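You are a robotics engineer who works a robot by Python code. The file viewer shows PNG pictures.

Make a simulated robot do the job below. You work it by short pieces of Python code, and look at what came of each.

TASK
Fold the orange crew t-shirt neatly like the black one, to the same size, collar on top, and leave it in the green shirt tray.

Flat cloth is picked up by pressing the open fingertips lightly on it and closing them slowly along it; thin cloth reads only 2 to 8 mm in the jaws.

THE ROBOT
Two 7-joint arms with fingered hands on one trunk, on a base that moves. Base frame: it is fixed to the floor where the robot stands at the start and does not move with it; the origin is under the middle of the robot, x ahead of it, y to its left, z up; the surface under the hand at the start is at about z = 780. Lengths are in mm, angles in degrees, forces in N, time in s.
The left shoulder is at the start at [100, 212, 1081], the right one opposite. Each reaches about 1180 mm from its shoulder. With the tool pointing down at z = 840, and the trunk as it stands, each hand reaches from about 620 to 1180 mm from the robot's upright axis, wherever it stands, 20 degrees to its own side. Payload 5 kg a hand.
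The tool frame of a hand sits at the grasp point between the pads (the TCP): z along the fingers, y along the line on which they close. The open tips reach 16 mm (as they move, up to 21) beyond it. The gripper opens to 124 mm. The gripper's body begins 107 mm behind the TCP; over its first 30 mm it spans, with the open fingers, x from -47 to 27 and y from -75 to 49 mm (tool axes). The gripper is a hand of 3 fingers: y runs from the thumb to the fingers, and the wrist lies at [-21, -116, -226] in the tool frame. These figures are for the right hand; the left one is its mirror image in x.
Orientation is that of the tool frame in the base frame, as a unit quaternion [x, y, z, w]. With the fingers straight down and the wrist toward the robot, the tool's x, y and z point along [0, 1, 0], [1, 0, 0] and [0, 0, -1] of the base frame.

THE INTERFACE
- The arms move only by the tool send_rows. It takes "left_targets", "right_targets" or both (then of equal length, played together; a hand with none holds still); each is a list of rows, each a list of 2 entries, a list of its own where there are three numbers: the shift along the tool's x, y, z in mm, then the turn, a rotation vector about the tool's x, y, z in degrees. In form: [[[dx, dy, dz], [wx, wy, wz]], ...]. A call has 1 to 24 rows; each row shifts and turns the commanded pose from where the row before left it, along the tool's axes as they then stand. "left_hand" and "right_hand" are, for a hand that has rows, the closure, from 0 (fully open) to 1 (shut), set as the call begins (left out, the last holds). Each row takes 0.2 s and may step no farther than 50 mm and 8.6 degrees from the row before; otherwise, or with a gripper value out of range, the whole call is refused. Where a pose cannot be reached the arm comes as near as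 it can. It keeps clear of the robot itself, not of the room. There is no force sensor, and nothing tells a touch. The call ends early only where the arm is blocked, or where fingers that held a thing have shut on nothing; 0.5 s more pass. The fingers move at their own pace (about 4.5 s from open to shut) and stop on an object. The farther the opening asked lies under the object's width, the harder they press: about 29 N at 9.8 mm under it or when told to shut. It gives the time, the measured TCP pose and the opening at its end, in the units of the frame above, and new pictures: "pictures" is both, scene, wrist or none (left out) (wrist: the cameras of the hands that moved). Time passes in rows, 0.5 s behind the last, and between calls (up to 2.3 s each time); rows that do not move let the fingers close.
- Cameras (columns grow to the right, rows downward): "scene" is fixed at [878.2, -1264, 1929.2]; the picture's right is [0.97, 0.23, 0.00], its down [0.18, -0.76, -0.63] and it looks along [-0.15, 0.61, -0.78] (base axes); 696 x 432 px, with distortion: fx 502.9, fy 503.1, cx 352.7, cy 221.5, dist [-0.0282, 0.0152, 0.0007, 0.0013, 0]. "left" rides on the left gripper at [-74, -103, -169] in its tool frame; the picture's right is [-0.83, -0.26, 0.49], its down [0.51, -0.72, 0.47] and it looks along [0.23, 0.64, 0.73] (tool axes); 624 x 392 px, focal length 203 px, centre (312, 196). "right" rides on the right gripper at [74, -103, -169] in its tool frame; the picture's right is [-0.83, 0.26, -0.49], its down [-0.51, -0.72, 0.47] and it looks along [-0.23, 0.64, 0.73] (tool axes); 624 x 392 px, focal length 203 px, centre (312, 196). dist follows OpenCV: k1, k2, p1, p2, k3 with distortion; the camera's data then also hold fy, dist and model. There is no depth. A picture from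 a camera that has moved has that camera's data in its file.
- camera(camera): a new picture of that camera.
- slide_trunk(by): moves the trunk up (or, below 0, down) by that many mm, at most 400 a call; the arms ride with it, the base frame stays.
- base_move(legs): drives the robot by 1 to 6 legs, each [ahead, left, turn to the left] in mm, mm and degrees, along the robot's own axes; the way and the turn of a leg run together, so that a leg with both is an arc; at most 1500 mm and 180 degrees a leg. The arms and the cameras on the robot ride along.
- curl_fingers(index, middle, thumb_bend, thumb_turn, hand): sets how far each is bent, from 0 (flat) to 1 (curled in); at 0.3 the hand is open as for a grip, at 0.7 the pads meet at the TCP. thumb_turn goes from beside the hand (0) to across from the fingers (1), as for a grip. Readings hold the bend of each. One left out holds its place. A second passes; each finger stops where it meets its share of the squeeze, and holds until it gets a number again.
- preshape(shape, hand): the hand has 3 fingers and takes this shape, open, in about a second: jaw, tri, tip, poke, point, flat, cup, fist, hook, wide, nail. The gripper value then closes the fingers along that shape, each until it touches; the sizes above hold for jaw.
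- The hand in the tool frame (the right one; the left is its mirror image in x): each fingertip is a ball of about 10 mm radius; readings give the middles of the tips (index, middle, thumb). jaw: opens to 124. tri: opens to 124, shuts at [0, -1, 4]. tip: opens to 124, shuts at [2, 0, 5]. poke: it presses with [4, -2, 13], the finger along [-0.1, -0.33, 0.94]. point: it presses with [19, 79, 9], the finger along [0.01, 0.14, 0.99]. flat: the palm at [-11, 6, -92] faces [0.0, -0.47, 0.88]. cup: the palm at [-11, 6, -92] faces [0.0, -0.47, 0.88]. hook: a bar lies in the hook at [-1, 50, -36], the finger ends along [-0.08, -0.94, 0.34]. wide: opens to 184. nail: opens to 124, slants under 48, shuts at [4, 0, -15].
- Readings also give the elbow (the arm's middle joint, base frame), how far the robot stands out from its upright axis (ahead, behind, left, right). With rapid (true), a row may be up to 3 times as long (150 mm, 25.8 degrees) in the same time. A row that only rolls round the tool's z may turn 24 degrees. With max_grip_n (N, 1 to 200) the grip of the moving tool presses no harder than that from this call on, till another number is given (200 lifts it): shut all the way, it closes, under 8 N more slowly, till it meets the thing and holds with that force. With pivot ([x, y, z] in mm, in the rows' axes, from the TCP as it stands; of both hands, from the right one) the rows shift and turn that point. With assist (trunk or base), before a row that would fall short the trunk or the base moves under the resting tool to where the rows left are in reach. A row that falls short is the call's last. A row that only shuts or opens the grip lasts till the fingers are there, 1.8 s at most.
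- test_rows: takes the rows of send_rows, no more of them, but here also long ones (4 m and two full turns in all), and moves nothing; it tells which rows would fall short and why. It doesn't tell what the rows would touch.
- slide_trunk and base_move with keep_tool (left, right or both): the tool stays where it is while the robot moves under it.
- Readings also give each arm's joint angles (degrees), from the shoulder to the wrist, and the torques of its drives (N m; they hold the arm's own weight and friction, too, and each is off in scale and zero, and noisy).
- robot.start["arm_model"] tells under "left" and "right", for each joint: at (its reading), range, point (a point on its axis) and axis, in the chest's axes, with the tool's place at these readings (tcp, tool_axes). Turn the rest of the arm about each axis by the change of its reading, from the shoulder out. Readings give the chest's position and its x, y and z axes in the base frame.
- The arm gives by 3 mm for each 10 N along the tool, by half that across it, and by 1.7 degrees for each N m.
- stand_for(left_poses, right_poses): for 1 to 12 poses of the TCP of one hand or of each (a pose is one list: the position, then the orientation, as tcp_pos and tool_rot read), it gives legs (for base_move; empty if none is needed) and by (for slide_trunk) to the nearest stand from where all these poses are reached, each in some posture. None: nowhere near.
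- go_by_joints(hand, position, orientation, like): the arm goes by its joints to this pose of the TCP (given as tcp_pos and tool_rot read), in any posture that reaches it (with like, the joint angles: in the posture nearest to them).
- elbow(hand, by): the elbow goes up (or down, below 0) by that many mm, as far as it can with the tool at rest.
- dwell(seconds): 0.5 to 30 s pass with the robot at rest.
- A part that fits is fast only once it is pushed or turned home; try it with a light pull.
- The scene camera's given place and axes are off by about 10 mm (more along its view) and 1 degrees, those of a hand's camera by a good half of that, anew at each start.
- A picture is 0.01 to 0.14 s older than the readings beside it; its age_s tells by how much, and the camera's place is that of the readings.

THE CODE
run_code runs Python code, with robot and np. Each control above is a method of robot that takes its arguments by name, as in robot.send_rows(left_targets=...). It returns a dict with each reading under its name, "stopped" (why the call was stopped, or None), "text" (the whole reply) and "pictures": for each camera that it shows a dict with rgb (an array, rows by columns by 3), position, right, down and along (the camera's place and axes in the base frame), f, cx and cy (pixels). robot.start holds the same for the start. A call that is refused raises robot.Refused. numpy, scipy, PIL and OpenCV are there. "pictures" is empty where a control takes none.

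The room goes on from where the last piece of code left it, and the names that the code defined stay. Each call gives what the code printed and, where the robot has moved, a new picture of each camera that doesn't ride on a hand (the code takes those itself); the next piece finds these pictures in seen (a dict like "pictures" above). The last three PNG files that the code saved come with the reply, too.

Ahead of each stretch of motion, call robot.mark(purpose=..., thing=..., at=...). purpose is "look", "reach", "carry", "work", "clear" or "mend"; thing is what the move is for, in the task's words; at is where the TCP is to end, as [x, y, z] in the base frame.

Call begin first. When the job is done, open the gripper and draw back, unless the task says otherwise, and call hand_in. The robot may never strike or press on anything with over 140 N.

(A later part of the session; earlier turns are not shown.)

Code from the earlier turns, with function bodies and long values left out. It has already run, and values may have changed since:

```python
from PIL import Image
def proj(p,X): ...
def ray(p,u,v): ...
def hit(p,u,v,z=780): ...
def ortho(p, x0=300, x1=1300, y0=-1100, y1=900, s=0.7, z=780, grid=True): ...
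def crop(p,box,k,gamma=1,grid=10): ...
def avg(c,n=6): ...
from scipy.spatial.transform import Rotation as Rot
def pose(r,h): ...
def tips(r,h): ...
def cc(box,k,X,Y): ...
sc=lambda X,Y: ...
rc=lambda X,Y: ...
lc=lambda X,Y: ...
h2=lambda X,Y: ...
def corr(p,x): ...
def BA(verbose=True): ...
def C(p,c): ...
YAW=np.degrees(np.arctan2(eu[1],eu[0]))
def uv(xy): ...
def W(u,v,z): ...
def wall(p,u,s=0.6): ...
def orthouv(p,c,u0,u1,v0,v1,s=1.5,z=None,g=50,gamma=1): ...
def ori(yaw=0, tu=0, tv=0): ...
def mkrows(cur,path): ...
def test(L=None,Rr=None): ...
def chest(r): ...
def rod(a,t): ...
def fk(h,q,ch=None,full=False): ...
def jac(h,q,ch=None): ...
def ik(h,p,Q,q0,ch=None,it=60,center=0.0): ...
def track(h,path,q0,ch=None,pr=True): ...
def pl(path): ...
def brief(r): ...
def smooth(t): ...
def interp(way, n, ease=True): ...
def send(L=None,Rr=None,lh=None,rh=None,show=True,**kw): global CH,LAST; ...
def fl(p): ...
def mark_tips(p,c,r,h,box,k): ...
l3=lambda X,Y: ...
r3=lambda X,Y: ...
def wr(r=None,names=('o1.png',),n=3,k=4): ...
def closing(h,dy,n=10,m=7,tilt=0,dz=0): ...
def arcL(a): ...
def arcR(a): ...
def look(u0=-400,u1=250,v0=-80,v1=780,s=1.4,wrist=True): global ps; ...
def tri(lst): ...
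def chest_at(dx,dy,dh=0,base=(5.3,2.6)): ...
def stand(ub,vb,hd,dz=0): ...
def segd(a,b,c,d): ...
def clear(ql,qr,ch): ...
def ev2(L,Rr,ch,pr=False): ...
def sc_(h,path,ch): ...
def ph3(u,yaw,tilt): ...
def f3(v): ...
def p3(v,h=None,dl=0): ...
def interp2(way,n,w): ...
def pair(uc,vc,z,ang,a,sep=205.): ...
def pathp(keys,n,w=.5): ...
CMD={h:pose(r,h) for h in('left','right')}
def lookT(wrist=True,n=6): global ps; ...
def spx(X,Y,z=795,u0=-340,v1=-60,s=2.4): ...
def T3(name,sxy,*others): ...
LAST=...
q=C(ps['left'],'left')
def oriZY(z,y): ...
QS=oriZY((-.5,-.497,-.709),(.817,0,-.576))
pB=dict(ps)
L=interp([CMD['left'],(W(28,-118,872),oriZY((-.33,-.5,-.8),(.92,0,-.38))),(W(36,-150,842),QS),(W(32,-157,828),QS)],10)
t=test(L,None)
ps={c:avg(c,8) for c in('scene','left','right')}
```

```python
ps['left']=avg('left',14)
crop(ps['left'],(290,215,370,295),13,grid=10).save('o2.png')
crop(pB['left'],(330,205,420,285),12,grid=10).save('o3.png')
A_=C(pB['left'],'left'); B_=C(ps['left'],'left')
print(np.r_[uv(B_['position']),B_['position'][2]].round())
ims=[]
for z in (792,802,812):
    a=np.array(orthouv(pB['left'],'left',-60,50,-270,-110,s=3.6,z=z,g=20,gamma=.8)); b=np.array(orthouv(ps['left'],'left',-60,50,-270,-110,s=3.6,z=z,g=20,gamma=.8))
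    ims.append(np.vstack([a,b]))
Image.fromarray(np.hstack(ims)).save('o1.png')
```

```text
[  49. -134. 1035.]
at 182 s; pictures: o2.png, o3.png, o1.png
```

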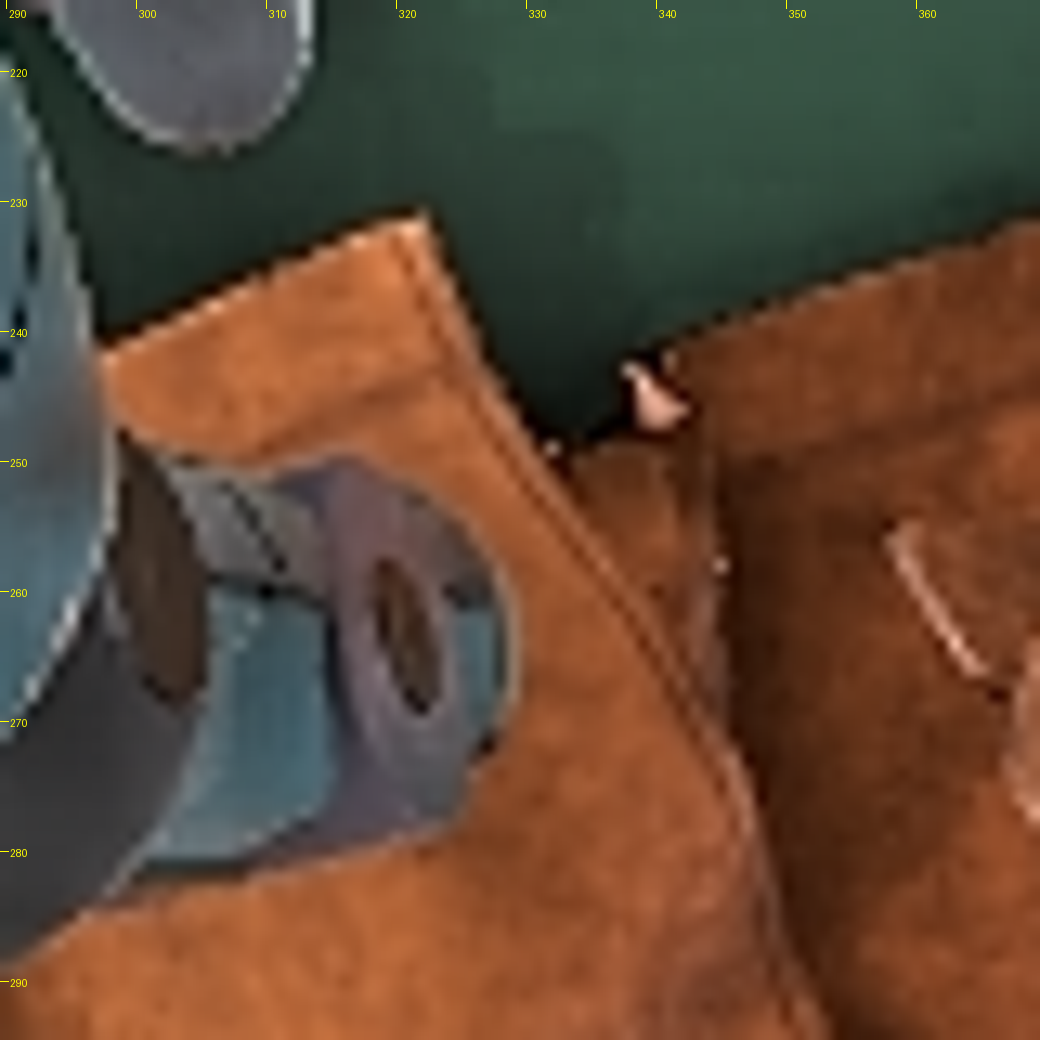

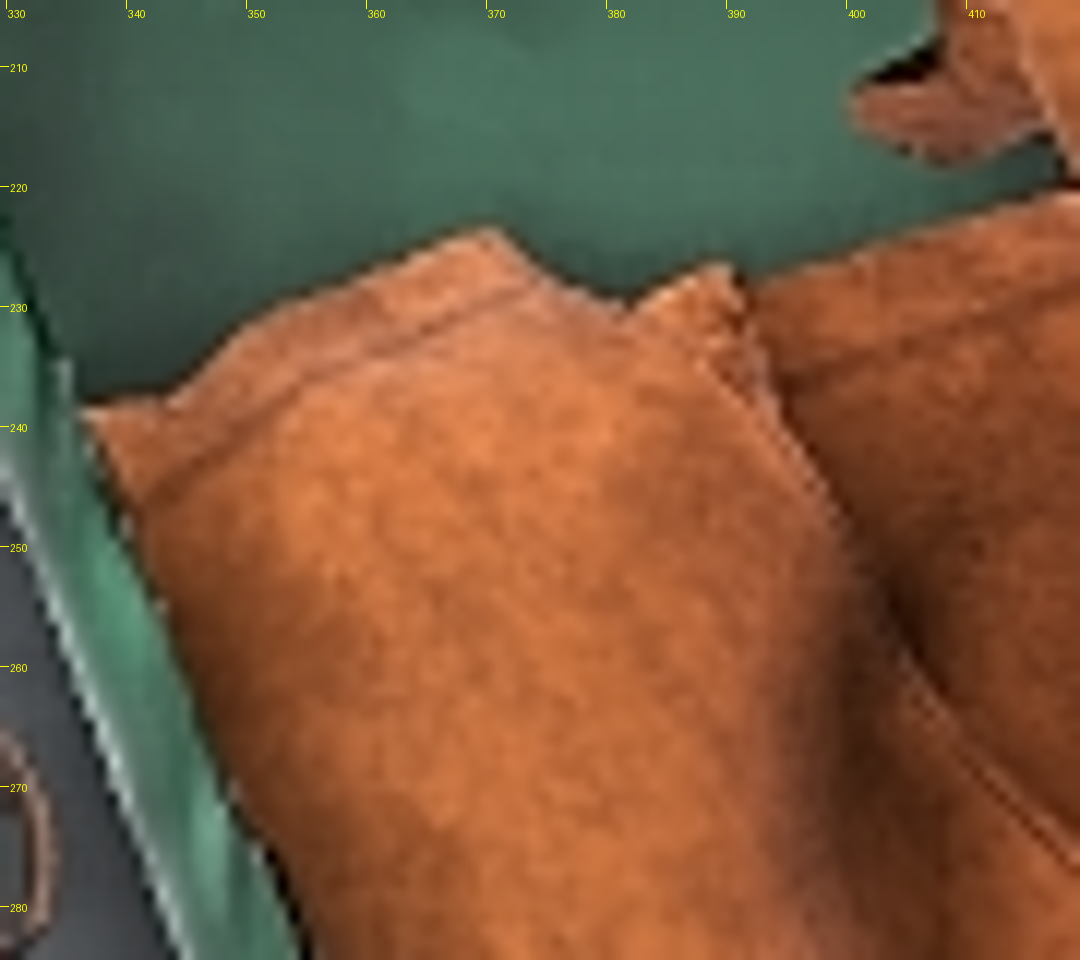

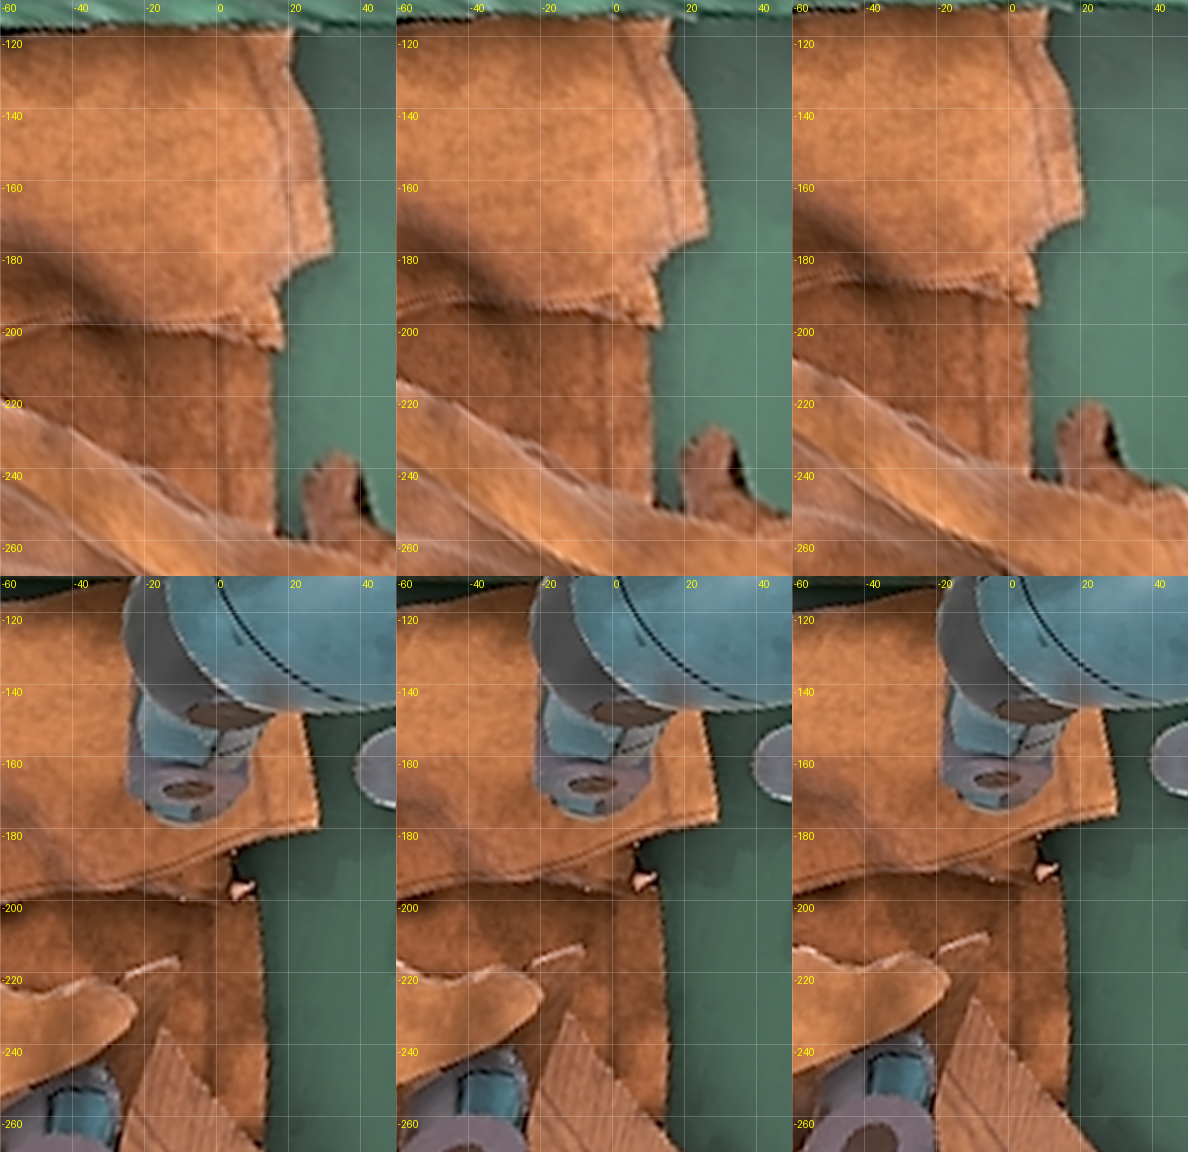

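```python
TIPI=np.array([-0.5,26.3,5.9])
def byIndex(u,v,z,Q): return (W(u,v,z)-Q.apply(TIPI),Q)
L=interp([CMD['left'],byIndex(36,-165,818,QS),byIndex(23,-168.5,815,QS),byIndex(22,-168.5,798,QS)],7)
robot.mark(purpose='mend',thing='orange crew t-shirt',at=fl(L[-1][0]))
r=send(L,None)
print([np.round(np.r_[uv(t),t[2]],1) for t in tips(r,'left')])
lookT(n=6)
crop(ps['left'],(260,170,420,330),6,grid=10).save('o2.png')
orthouv(ps['left'],'left',-60,60,-270,-110,s=6,z=792,g=10,gamma=.8).save('o1.png')
crop(ps['right'],(230,180,330,280),9,grid=10).save('o3.png')
```

```text
left uvz [   4.6 -163.9] 818.7 dev [1.2 1.2 1.6] 0.4 w 32.2 bend [0.6, 0.93, 0.6, 1.0] 
   tips [[-1.4, 24.8, 4.9], [12.9, -4.2, -57.0], [0.7, -28.1, 4.4]] 
   q [106.2, 40.2, -81.5, 73.9, 94.3, -65.7, 55.4] tq [40.45, 4.55, 16.18, 3.08, 0.16, 0.26, 0.08] elb [413.2, -181.1, 1079.0]
right uvz [ -11.2 -214.5] 883.5 dev [ 0.8  0.5 -0.5] 0.2 w 0.0 bend [0.66, 1.0, 0.69, 1.0] 
   tips [[2.5, 8.5, 6.1], [-13.4, -2.1, -70.8], [0.6, -12.6, 3.2]] 
   q [116.0, 29.3, -94.7, 89.9, 66.4, -41.0, 72.7] tq [47.29, 1.81, 18.62, -0.21, -0.2, 1.48, 0.18] elb [478.0, -1088.2, 1132.2]
stopped None t 183.2 chest [24.3, -678.3, 1186.7]
[array([  22.9, -167.7,  801.6]), array([  25.8, -124.3,  856.2]), array([ -20.9, -165.4,  831.4])]
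at 184 s; pictures: scene, o2.png, o1.png, o3.png
```

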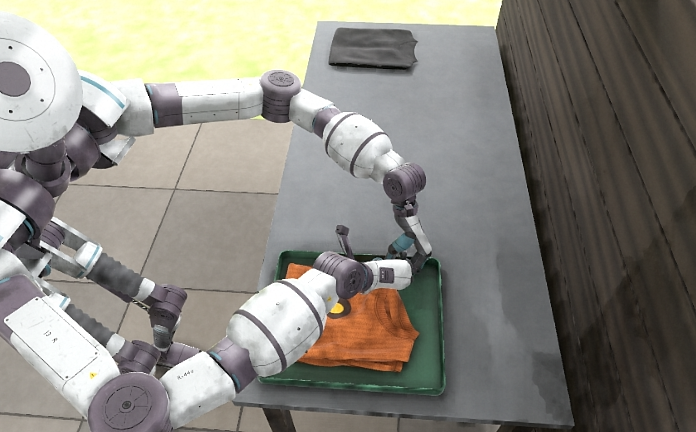

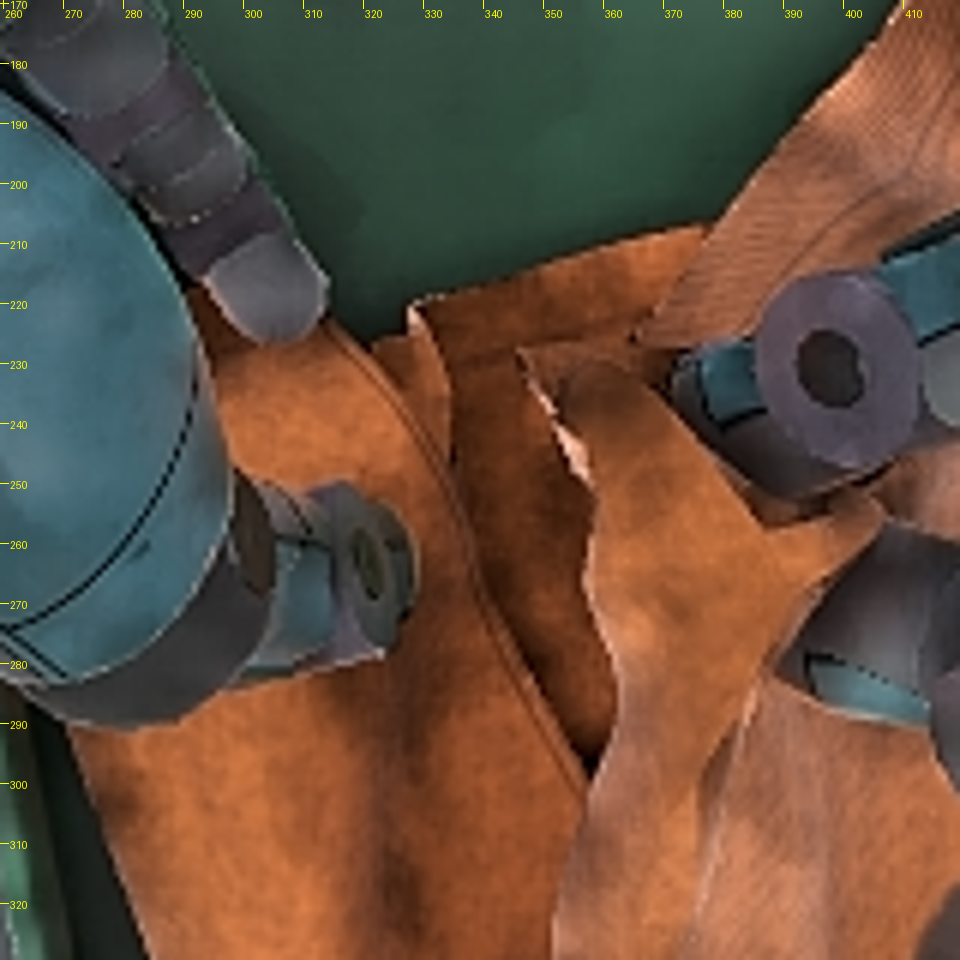

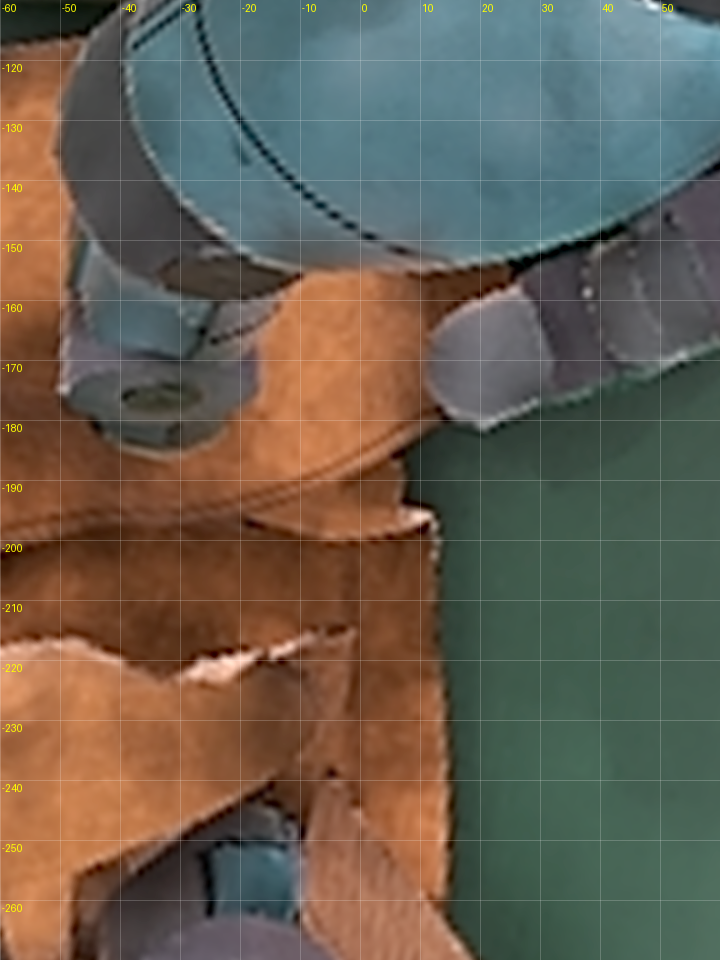

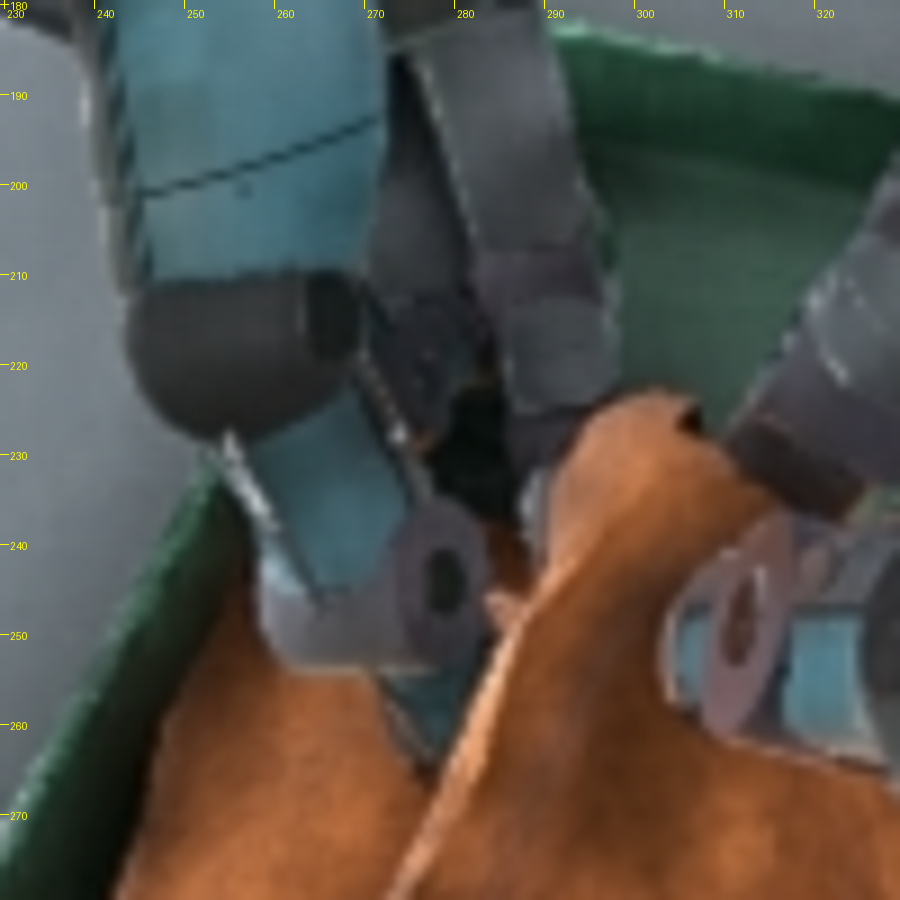

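```python
from scipy.spatial.transform import Slerp
QE=oriZY((-.30,-.72,-.62),(.9,0,-.435))
sl=Slerp([0,1],Rot.concatenate([QS,QE]))
n=13; L=[]
for i in range(1,n+1):
    t=i/n; t=.45*t+.55*smooth(t)
    L.append(byIndex(22+0*t,-168.5-74*t,797.7,sl(float(np.clip((t-.15)/.85,0,1)))))
Rr=interp([CMD['right'],(W(-24,-243,898),ori(0,-2,34))],8); Rr+= [Rr[-1]]*(n-8)
t=test(L,Rr)
if 'short' not in t['text']:
    robot.mark(purpose='mend',thing='orange crew t-shirt',at=fl(L[-1][0]))
    r=send(L,Rr)
    print([np.round(np.r_[uv(t),t[2]],1) for t in tips(r,'left')])
    lookT(n=6)
```

```text
every row is in reach
left fingertips at the last pose, as now bent (base frame): [[840.0, -595.0, 800.0], [819.0, -542.0, 841.0], [792.0, -600.0, 822.0]]
right fingertips at the last pose, as now bent (base frame): [[803.0, -595.0, 894.0], [803.0, -652.0, 949.0], [782.0, -602.0, 895.0]]
left uvz [   1.8 -237.2] 813.2 dev [1.8 0.7 0.7] 0.3 w 33.7 bend [0.63, 0.95, 0.61, 1.0] 
   tips [[-2.1, 21.9, 3.9], [12.4, -4.7, -60.8], [0.2, -20.5, 1.5]] 
   q [100.3, 42.3, -80.2, 83.6, 87.5, -44.2, 68.3] tq [38.57, 6.06, 16.64, 4.73, 0.07, 0.68, 0.08] elb [391.0, -167.1, 1047.0]
right uvz [ -22.9 -242.5] 897.0 dev [ 1.1  0.5 -1. ] 0.3 w 0.0 bend [0.66, 1.0, 0.69, 1.0] 
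   tips [[2.5, 8.5, 6.1], [-13.4, -2.1, -70.8], [0.6, -12.6, 3.2]] 
   q [114.9, 33.9, -92.9, 93.0, 68.6, -38.6, 71.0] tq [47.0, 3.26, 18.84, 0.76, -0.07, 1.49, 0.13] elb [459.9, -1123.0, 1128.0]
stopped None t 186.7 chest [24.5, -678.5, 1187.7]
[array([  21. , -241.5,  802.7]), array([  11.8, -184.7,  845. ]), array([ -17.2, -238.1,  821. ])]
at 188 s; pictures: scene, o1.png, o2.png, o3.png
```

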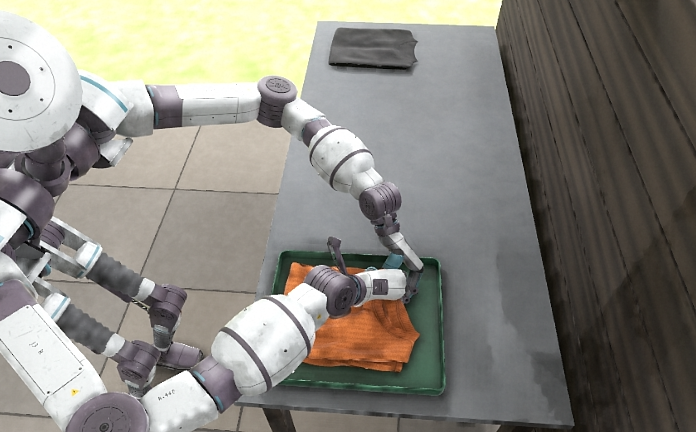

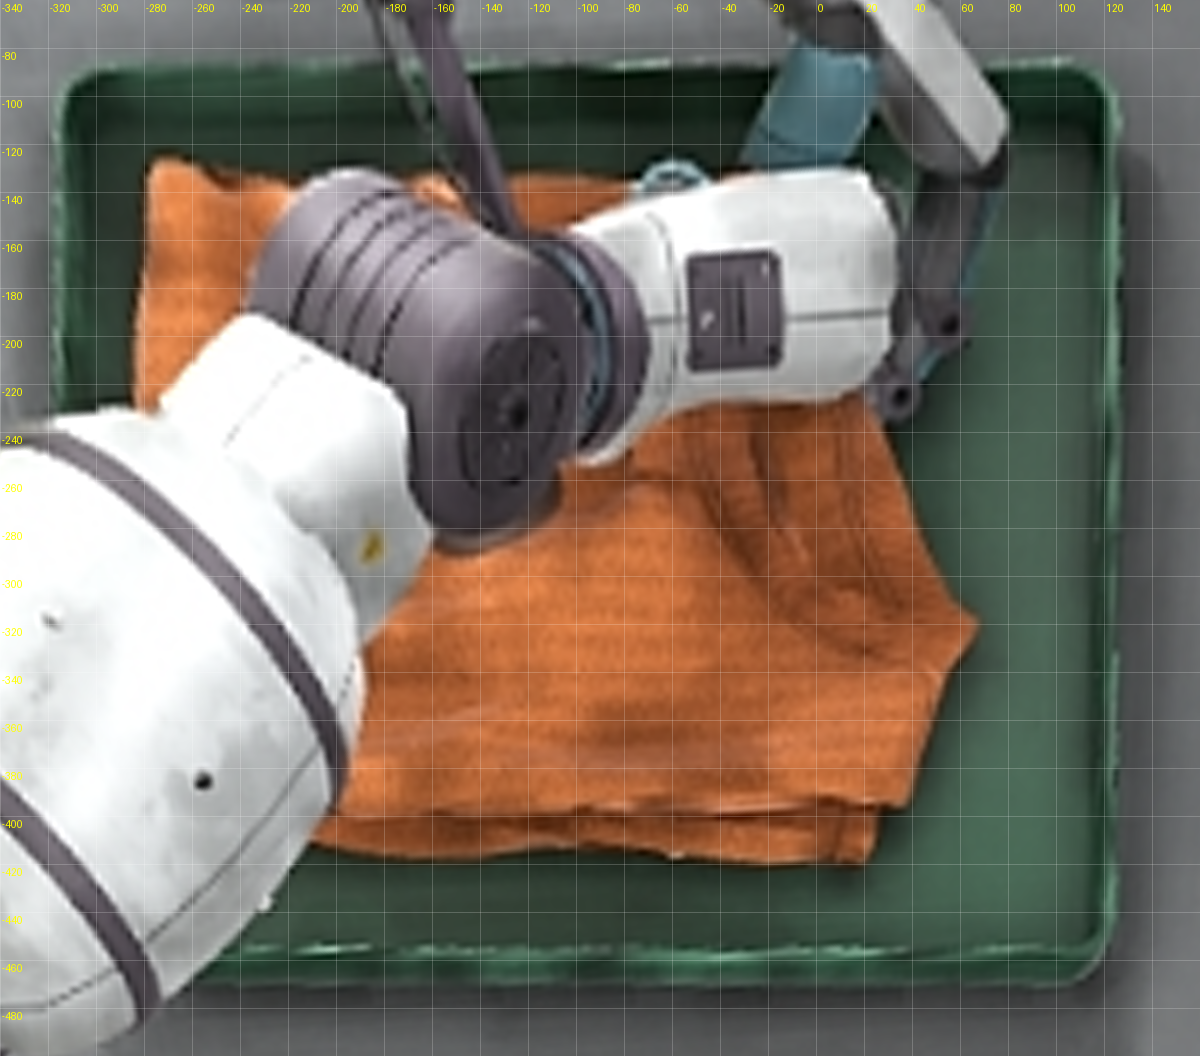

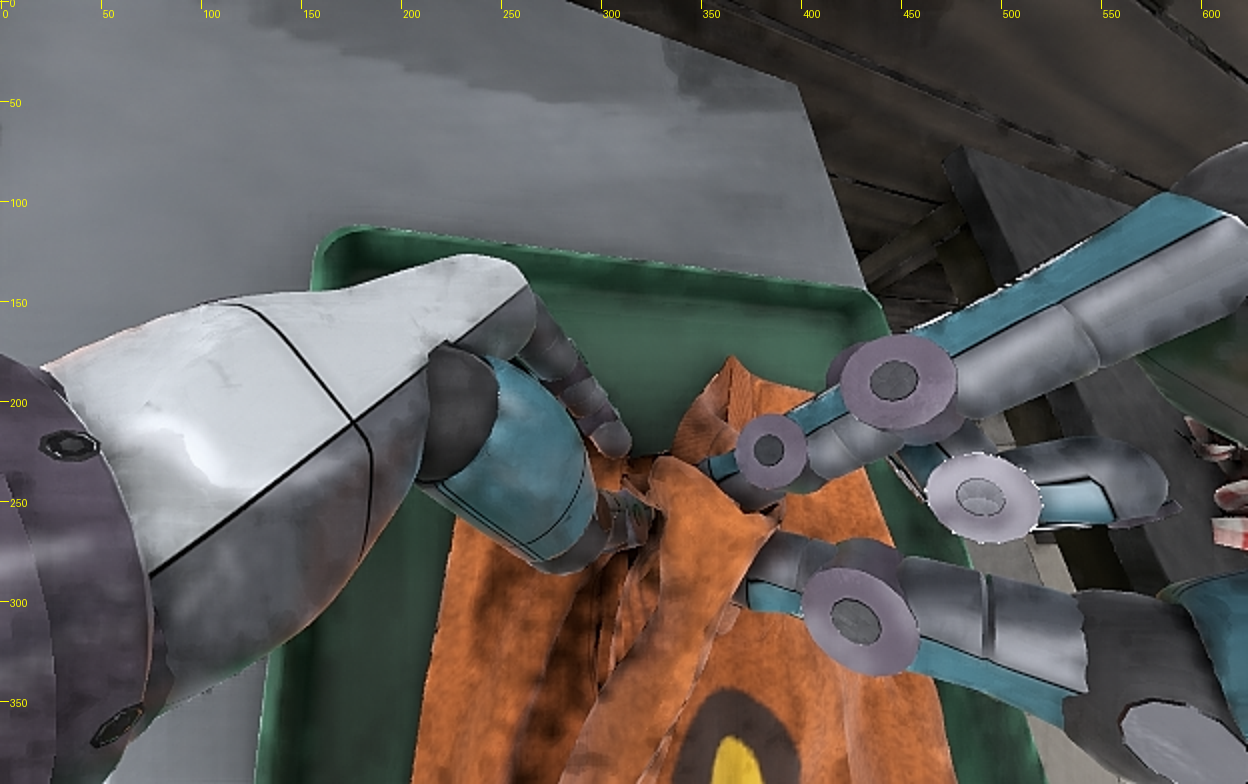

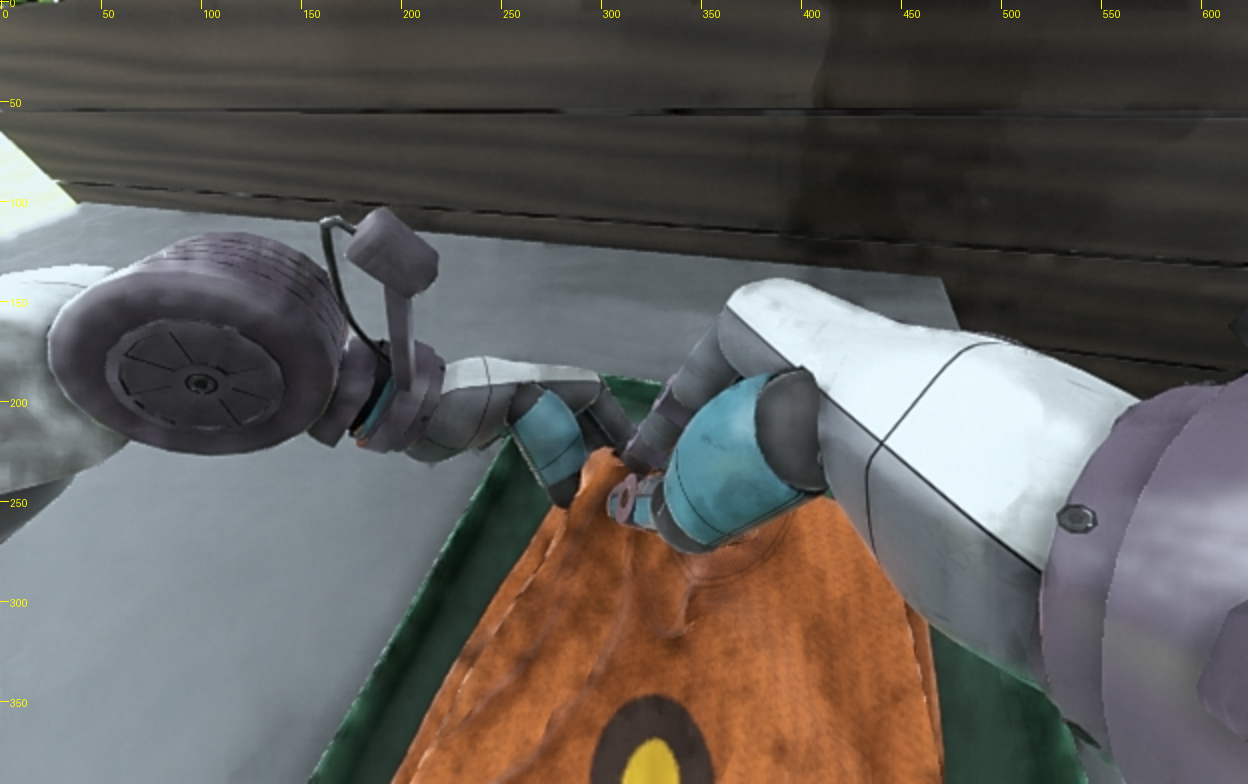

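```python
crop(ps['left'],(190,200,390,392),5,grid=20).save('o2.png')
orthouv(ps['left'],'left',-160,60,-290,-90,s=4.5,z=803,g=20,gamma=.7).save('o1.png')
orthouv(ps['right'],'right',-300,60,-440,-90,s=2.8,z=795,g=20,gamma=.8).save('o3.png')
```

```text
at 188 s; pictures: o2.png, o1.png, o3.png
```

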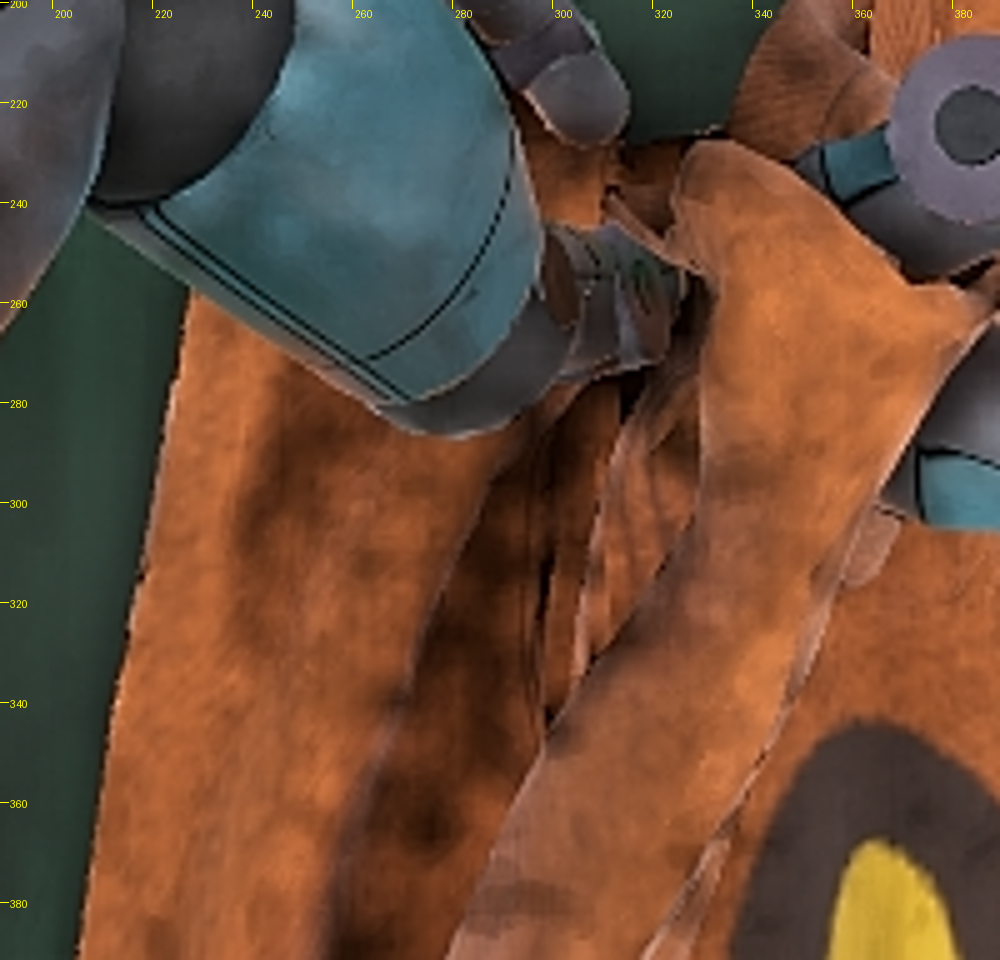

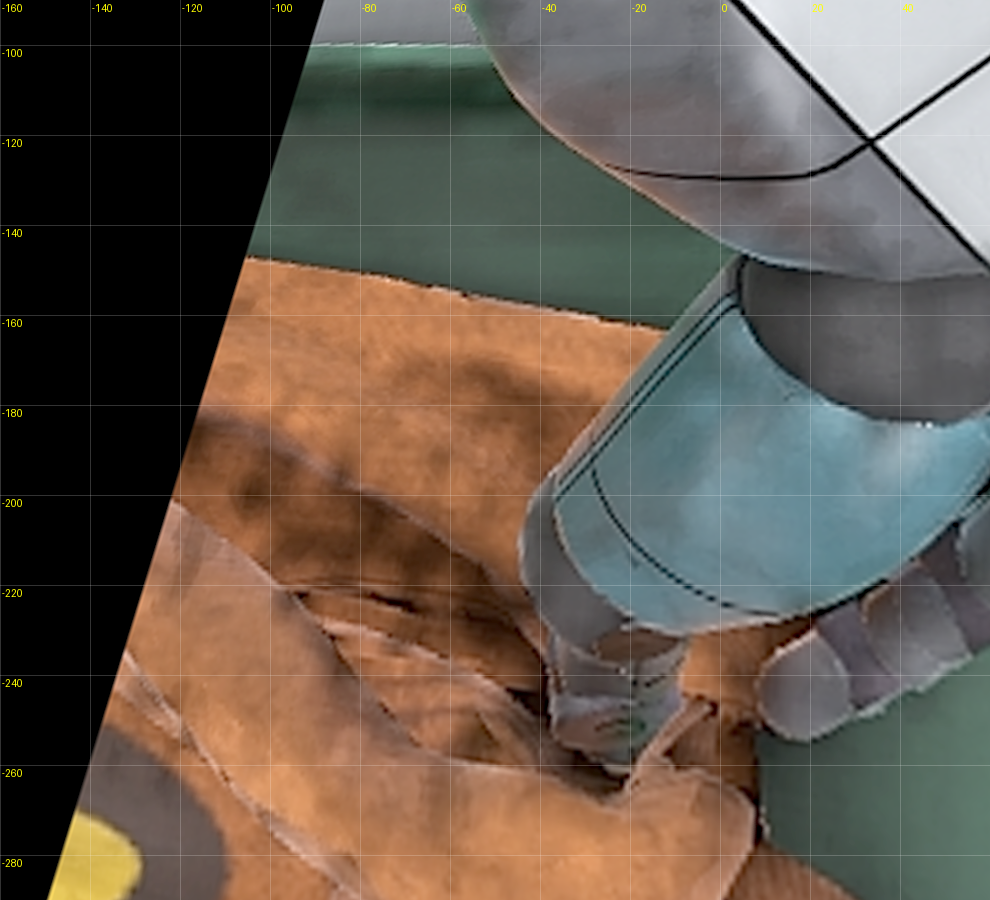

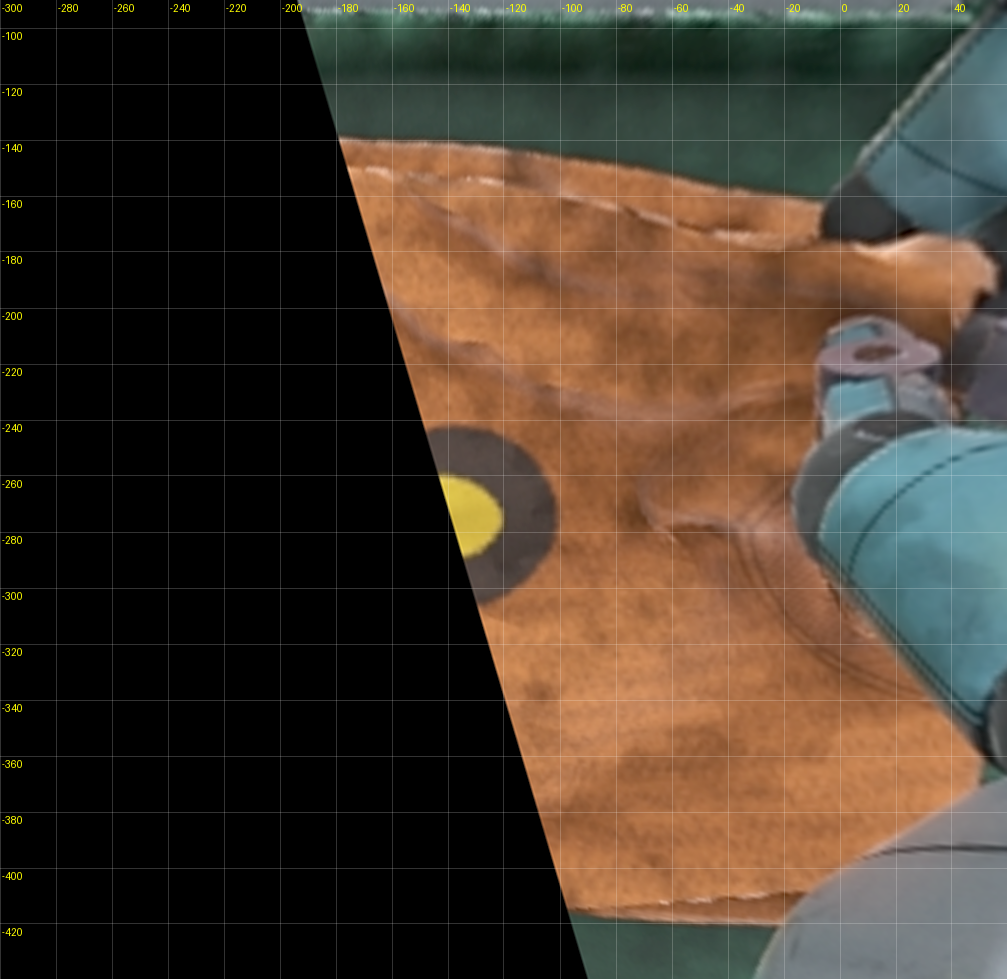

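```python
p0=CMD['left'][0]; u0,v0=uv(p0)
L=interp([CMD['left'],(W(u0+5,v0+1,830),QE),(W(u0+22,v0+42,864),QE),(W(10,-115,890),oriZY((-.15,-.62,-.77),(1,0,-.2))),(W(-15,-65,885),ori(0,0,-35))],11)
t=test(L,None)
if 'short' not in t['text']:
    robot.mark(purpose='clear',thing='orange crew t-shirt',at=fl(L[-1][0]))
    r=send(L,None)
    lookT(n=6)
    crop(ps['left'],(300,130,560,392),4,grid=20).save('o2.png')
    orthouv(ps['left'],'left',-200,60,-290,-90,s=4.5,z=800,g=20,gamma=.8).save('o3.png')
```

```text
every row is in reach
left fingertips at the last pose, as now bent (base frame): [[798.0, -426.0, 881.0], [766.0, -380.0, 927.0], [756.0, -430.0, 882.0]]
left uvz [-14.4 -64. ] 884.8 dev [ 0.6  1.  -0.2] 0.3 w 30.6 bend [0.58, 0.93, 0.61, 1.0] 
   tips [[-0.9, 26.0, 5.0], [13.5, -4.2, -57.4], [-0.2, -27.1, 4.0]] 
   q [101.6, 63.1, -78.9, 102.2, 67.7, -36.9, 65.6] tq [32.78, 9.14, 18.94, 3.2, -0.23, 1.36, 0.22] elb [271.0, -53.0, 1099.1]
right uvz [ -23.  -242.4] 897.2 dev [ 1.   0.6 -0.8] 0.3 w 0.0 bend [0.66, 1.0, 0.69, 1.0] 
   tips [[2.5, 8.5, 6.1], [-13.4, -2.1, -70.8], [0.6, -12.6, 3.2]] 
   q [115.0, 34.0, -92.9, 93.0, 68.7, -38.6, 71.0] tq [46.42, 2.49, 18.12, 0.74, -0.24, 1.38, 0.22] elb [460.0, -1124.1, 1127.0]
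stopped None t 190.4 chest [24.3, -678.5, 1186.7]
at 190 s; pictures: scene, o1.png, o2.png, o3.png
```

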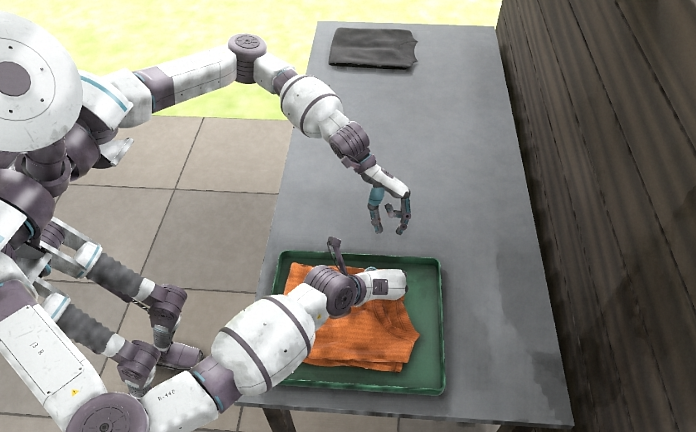

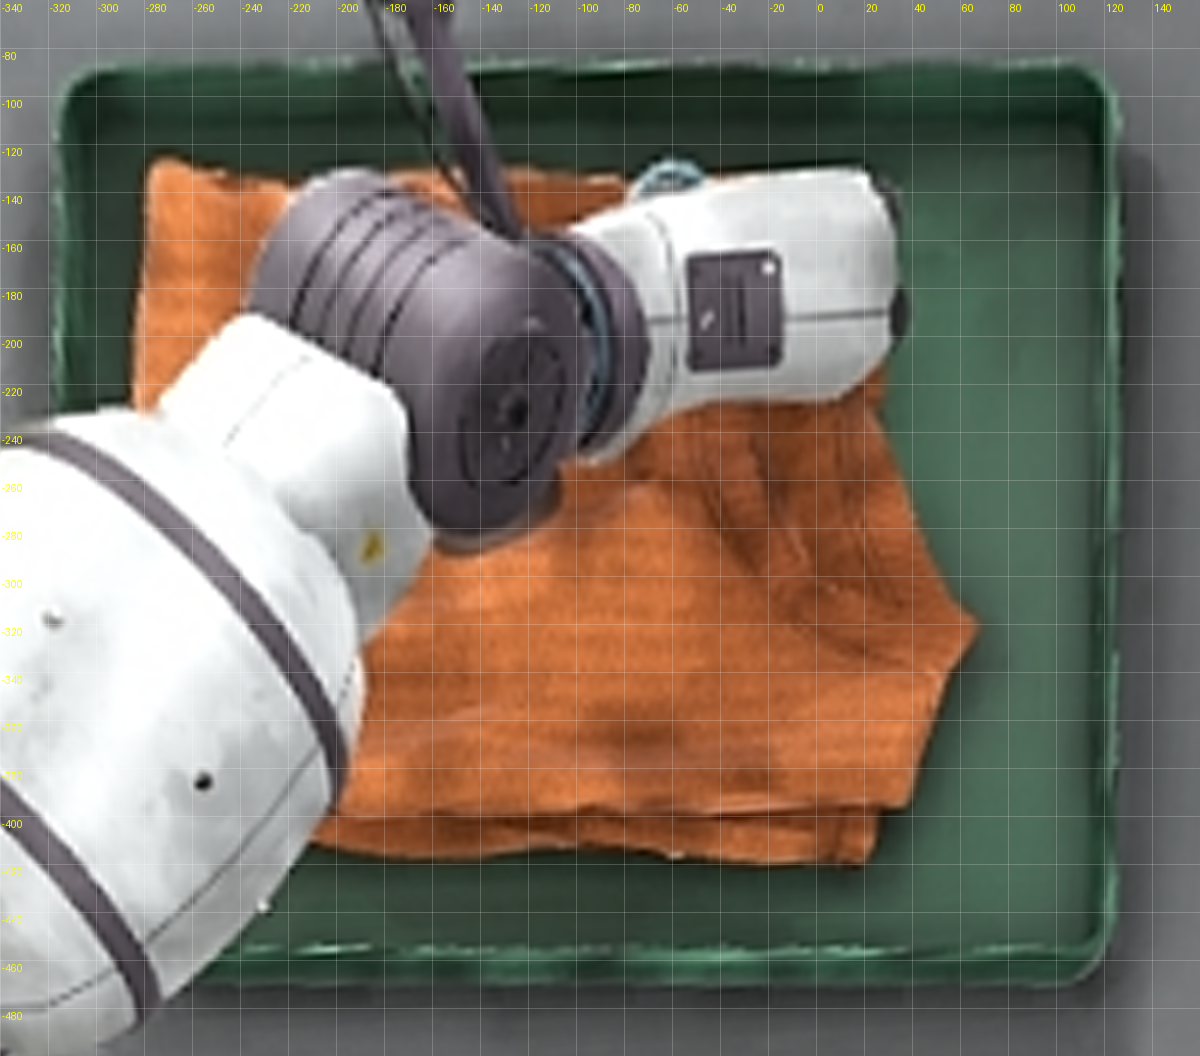

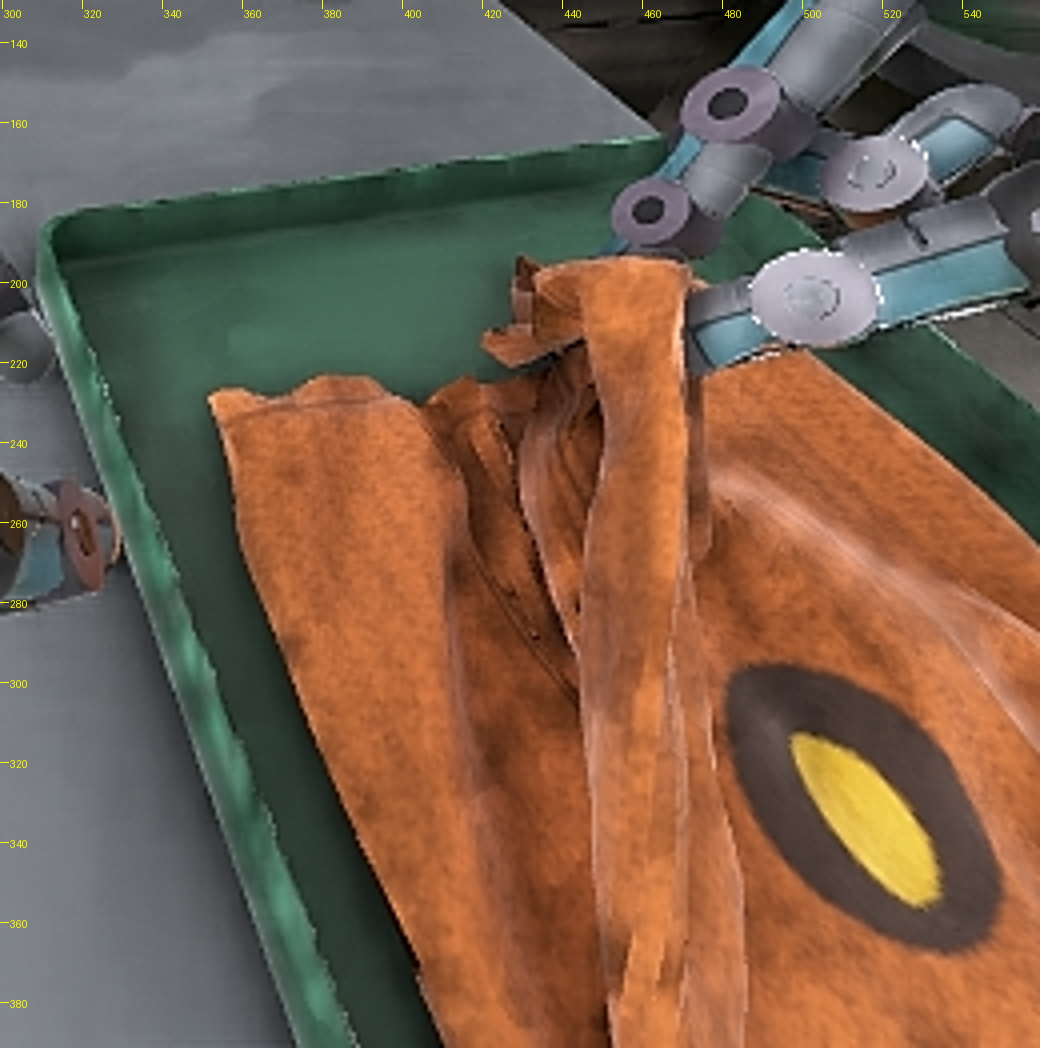

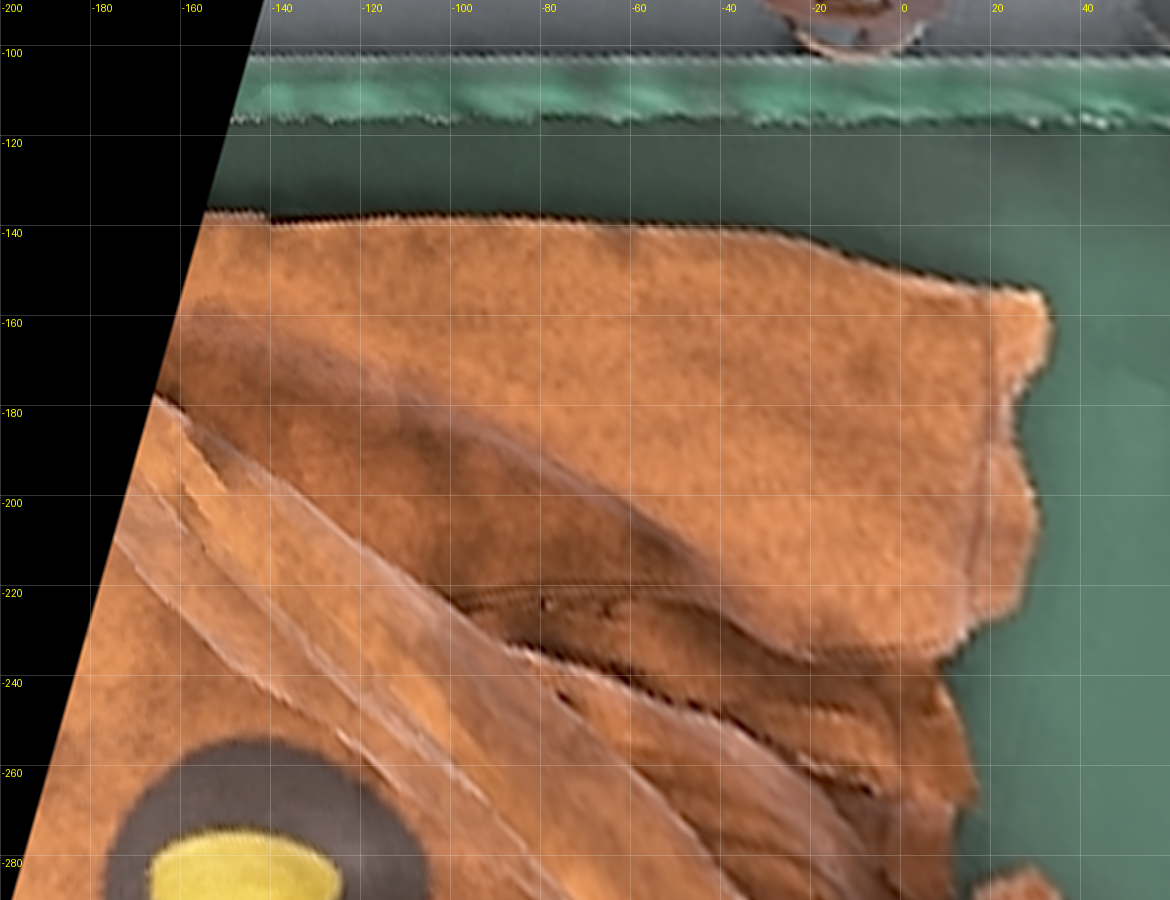

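```python
Rr=interp([CMD['right'],(W(-12,-212,880),ori(0,-3,28)),(W(-3,-193,850),ori(0,-5,19)),(W(2,-186,818),ori(0,-7,12))],11)
robot.mark(purpose='mend',thing='orange crew t-shirt',at=fl(Rr[-1][0]))
r=send(None,Rr)
lookT(n=6)
crop(ps['left'],(300,130,560,392),4,grid=20).save('o2.png')
orthouv(ps['right'],'right',-200,100,-440,-90,s=3,z=803,g=20,gamma=.8).save('o3.png')
```

```text
left uvz [-14.3 -64.3] 884.7 dev [ 0.7  0.7 -0.3] 0.3 w 30.6 bend [0.58, 0.93, 0.61, 1.0] 
   tips [[-0.9, 26.0, 5.0], [13.5, -4.2, -57.4], [-0.2, -27.1, 4.0]] 
   q [101.7, 63.1, -78.9, 102.2, 67.9, -37.1, 65.5] tq [31.8, 9.73, 19.32, 3.05, -0.17, 1.54, 0.26] elb [270.9, -54.0, 1098.0]
right uvz [   2.7 -185.5] 817.4 dev [ 0.7  0.5 -0.6] 0.2 w 0.0 bend [0.66, 1.0, 0.69, 1.0] 
   tips [[2.5, 8.5, 6.1], [-13.4, -2.1, -70.8], [0.6, -12.6, 3.2]] 
   q [117.7, 17.3, -100.4, 79.6, 66.0, -53.3, 67.9] tq [49.59, 2.01, 17.02, -0.56, -0.47, 0.88, 0.24] elb [510.8, -994.0, 1137.8]
stopped None t 193.1 chest [24.4, -678.6, 1186.3]
at 193 s; pictures: scene, o1.png, o2.png, o3.png
```

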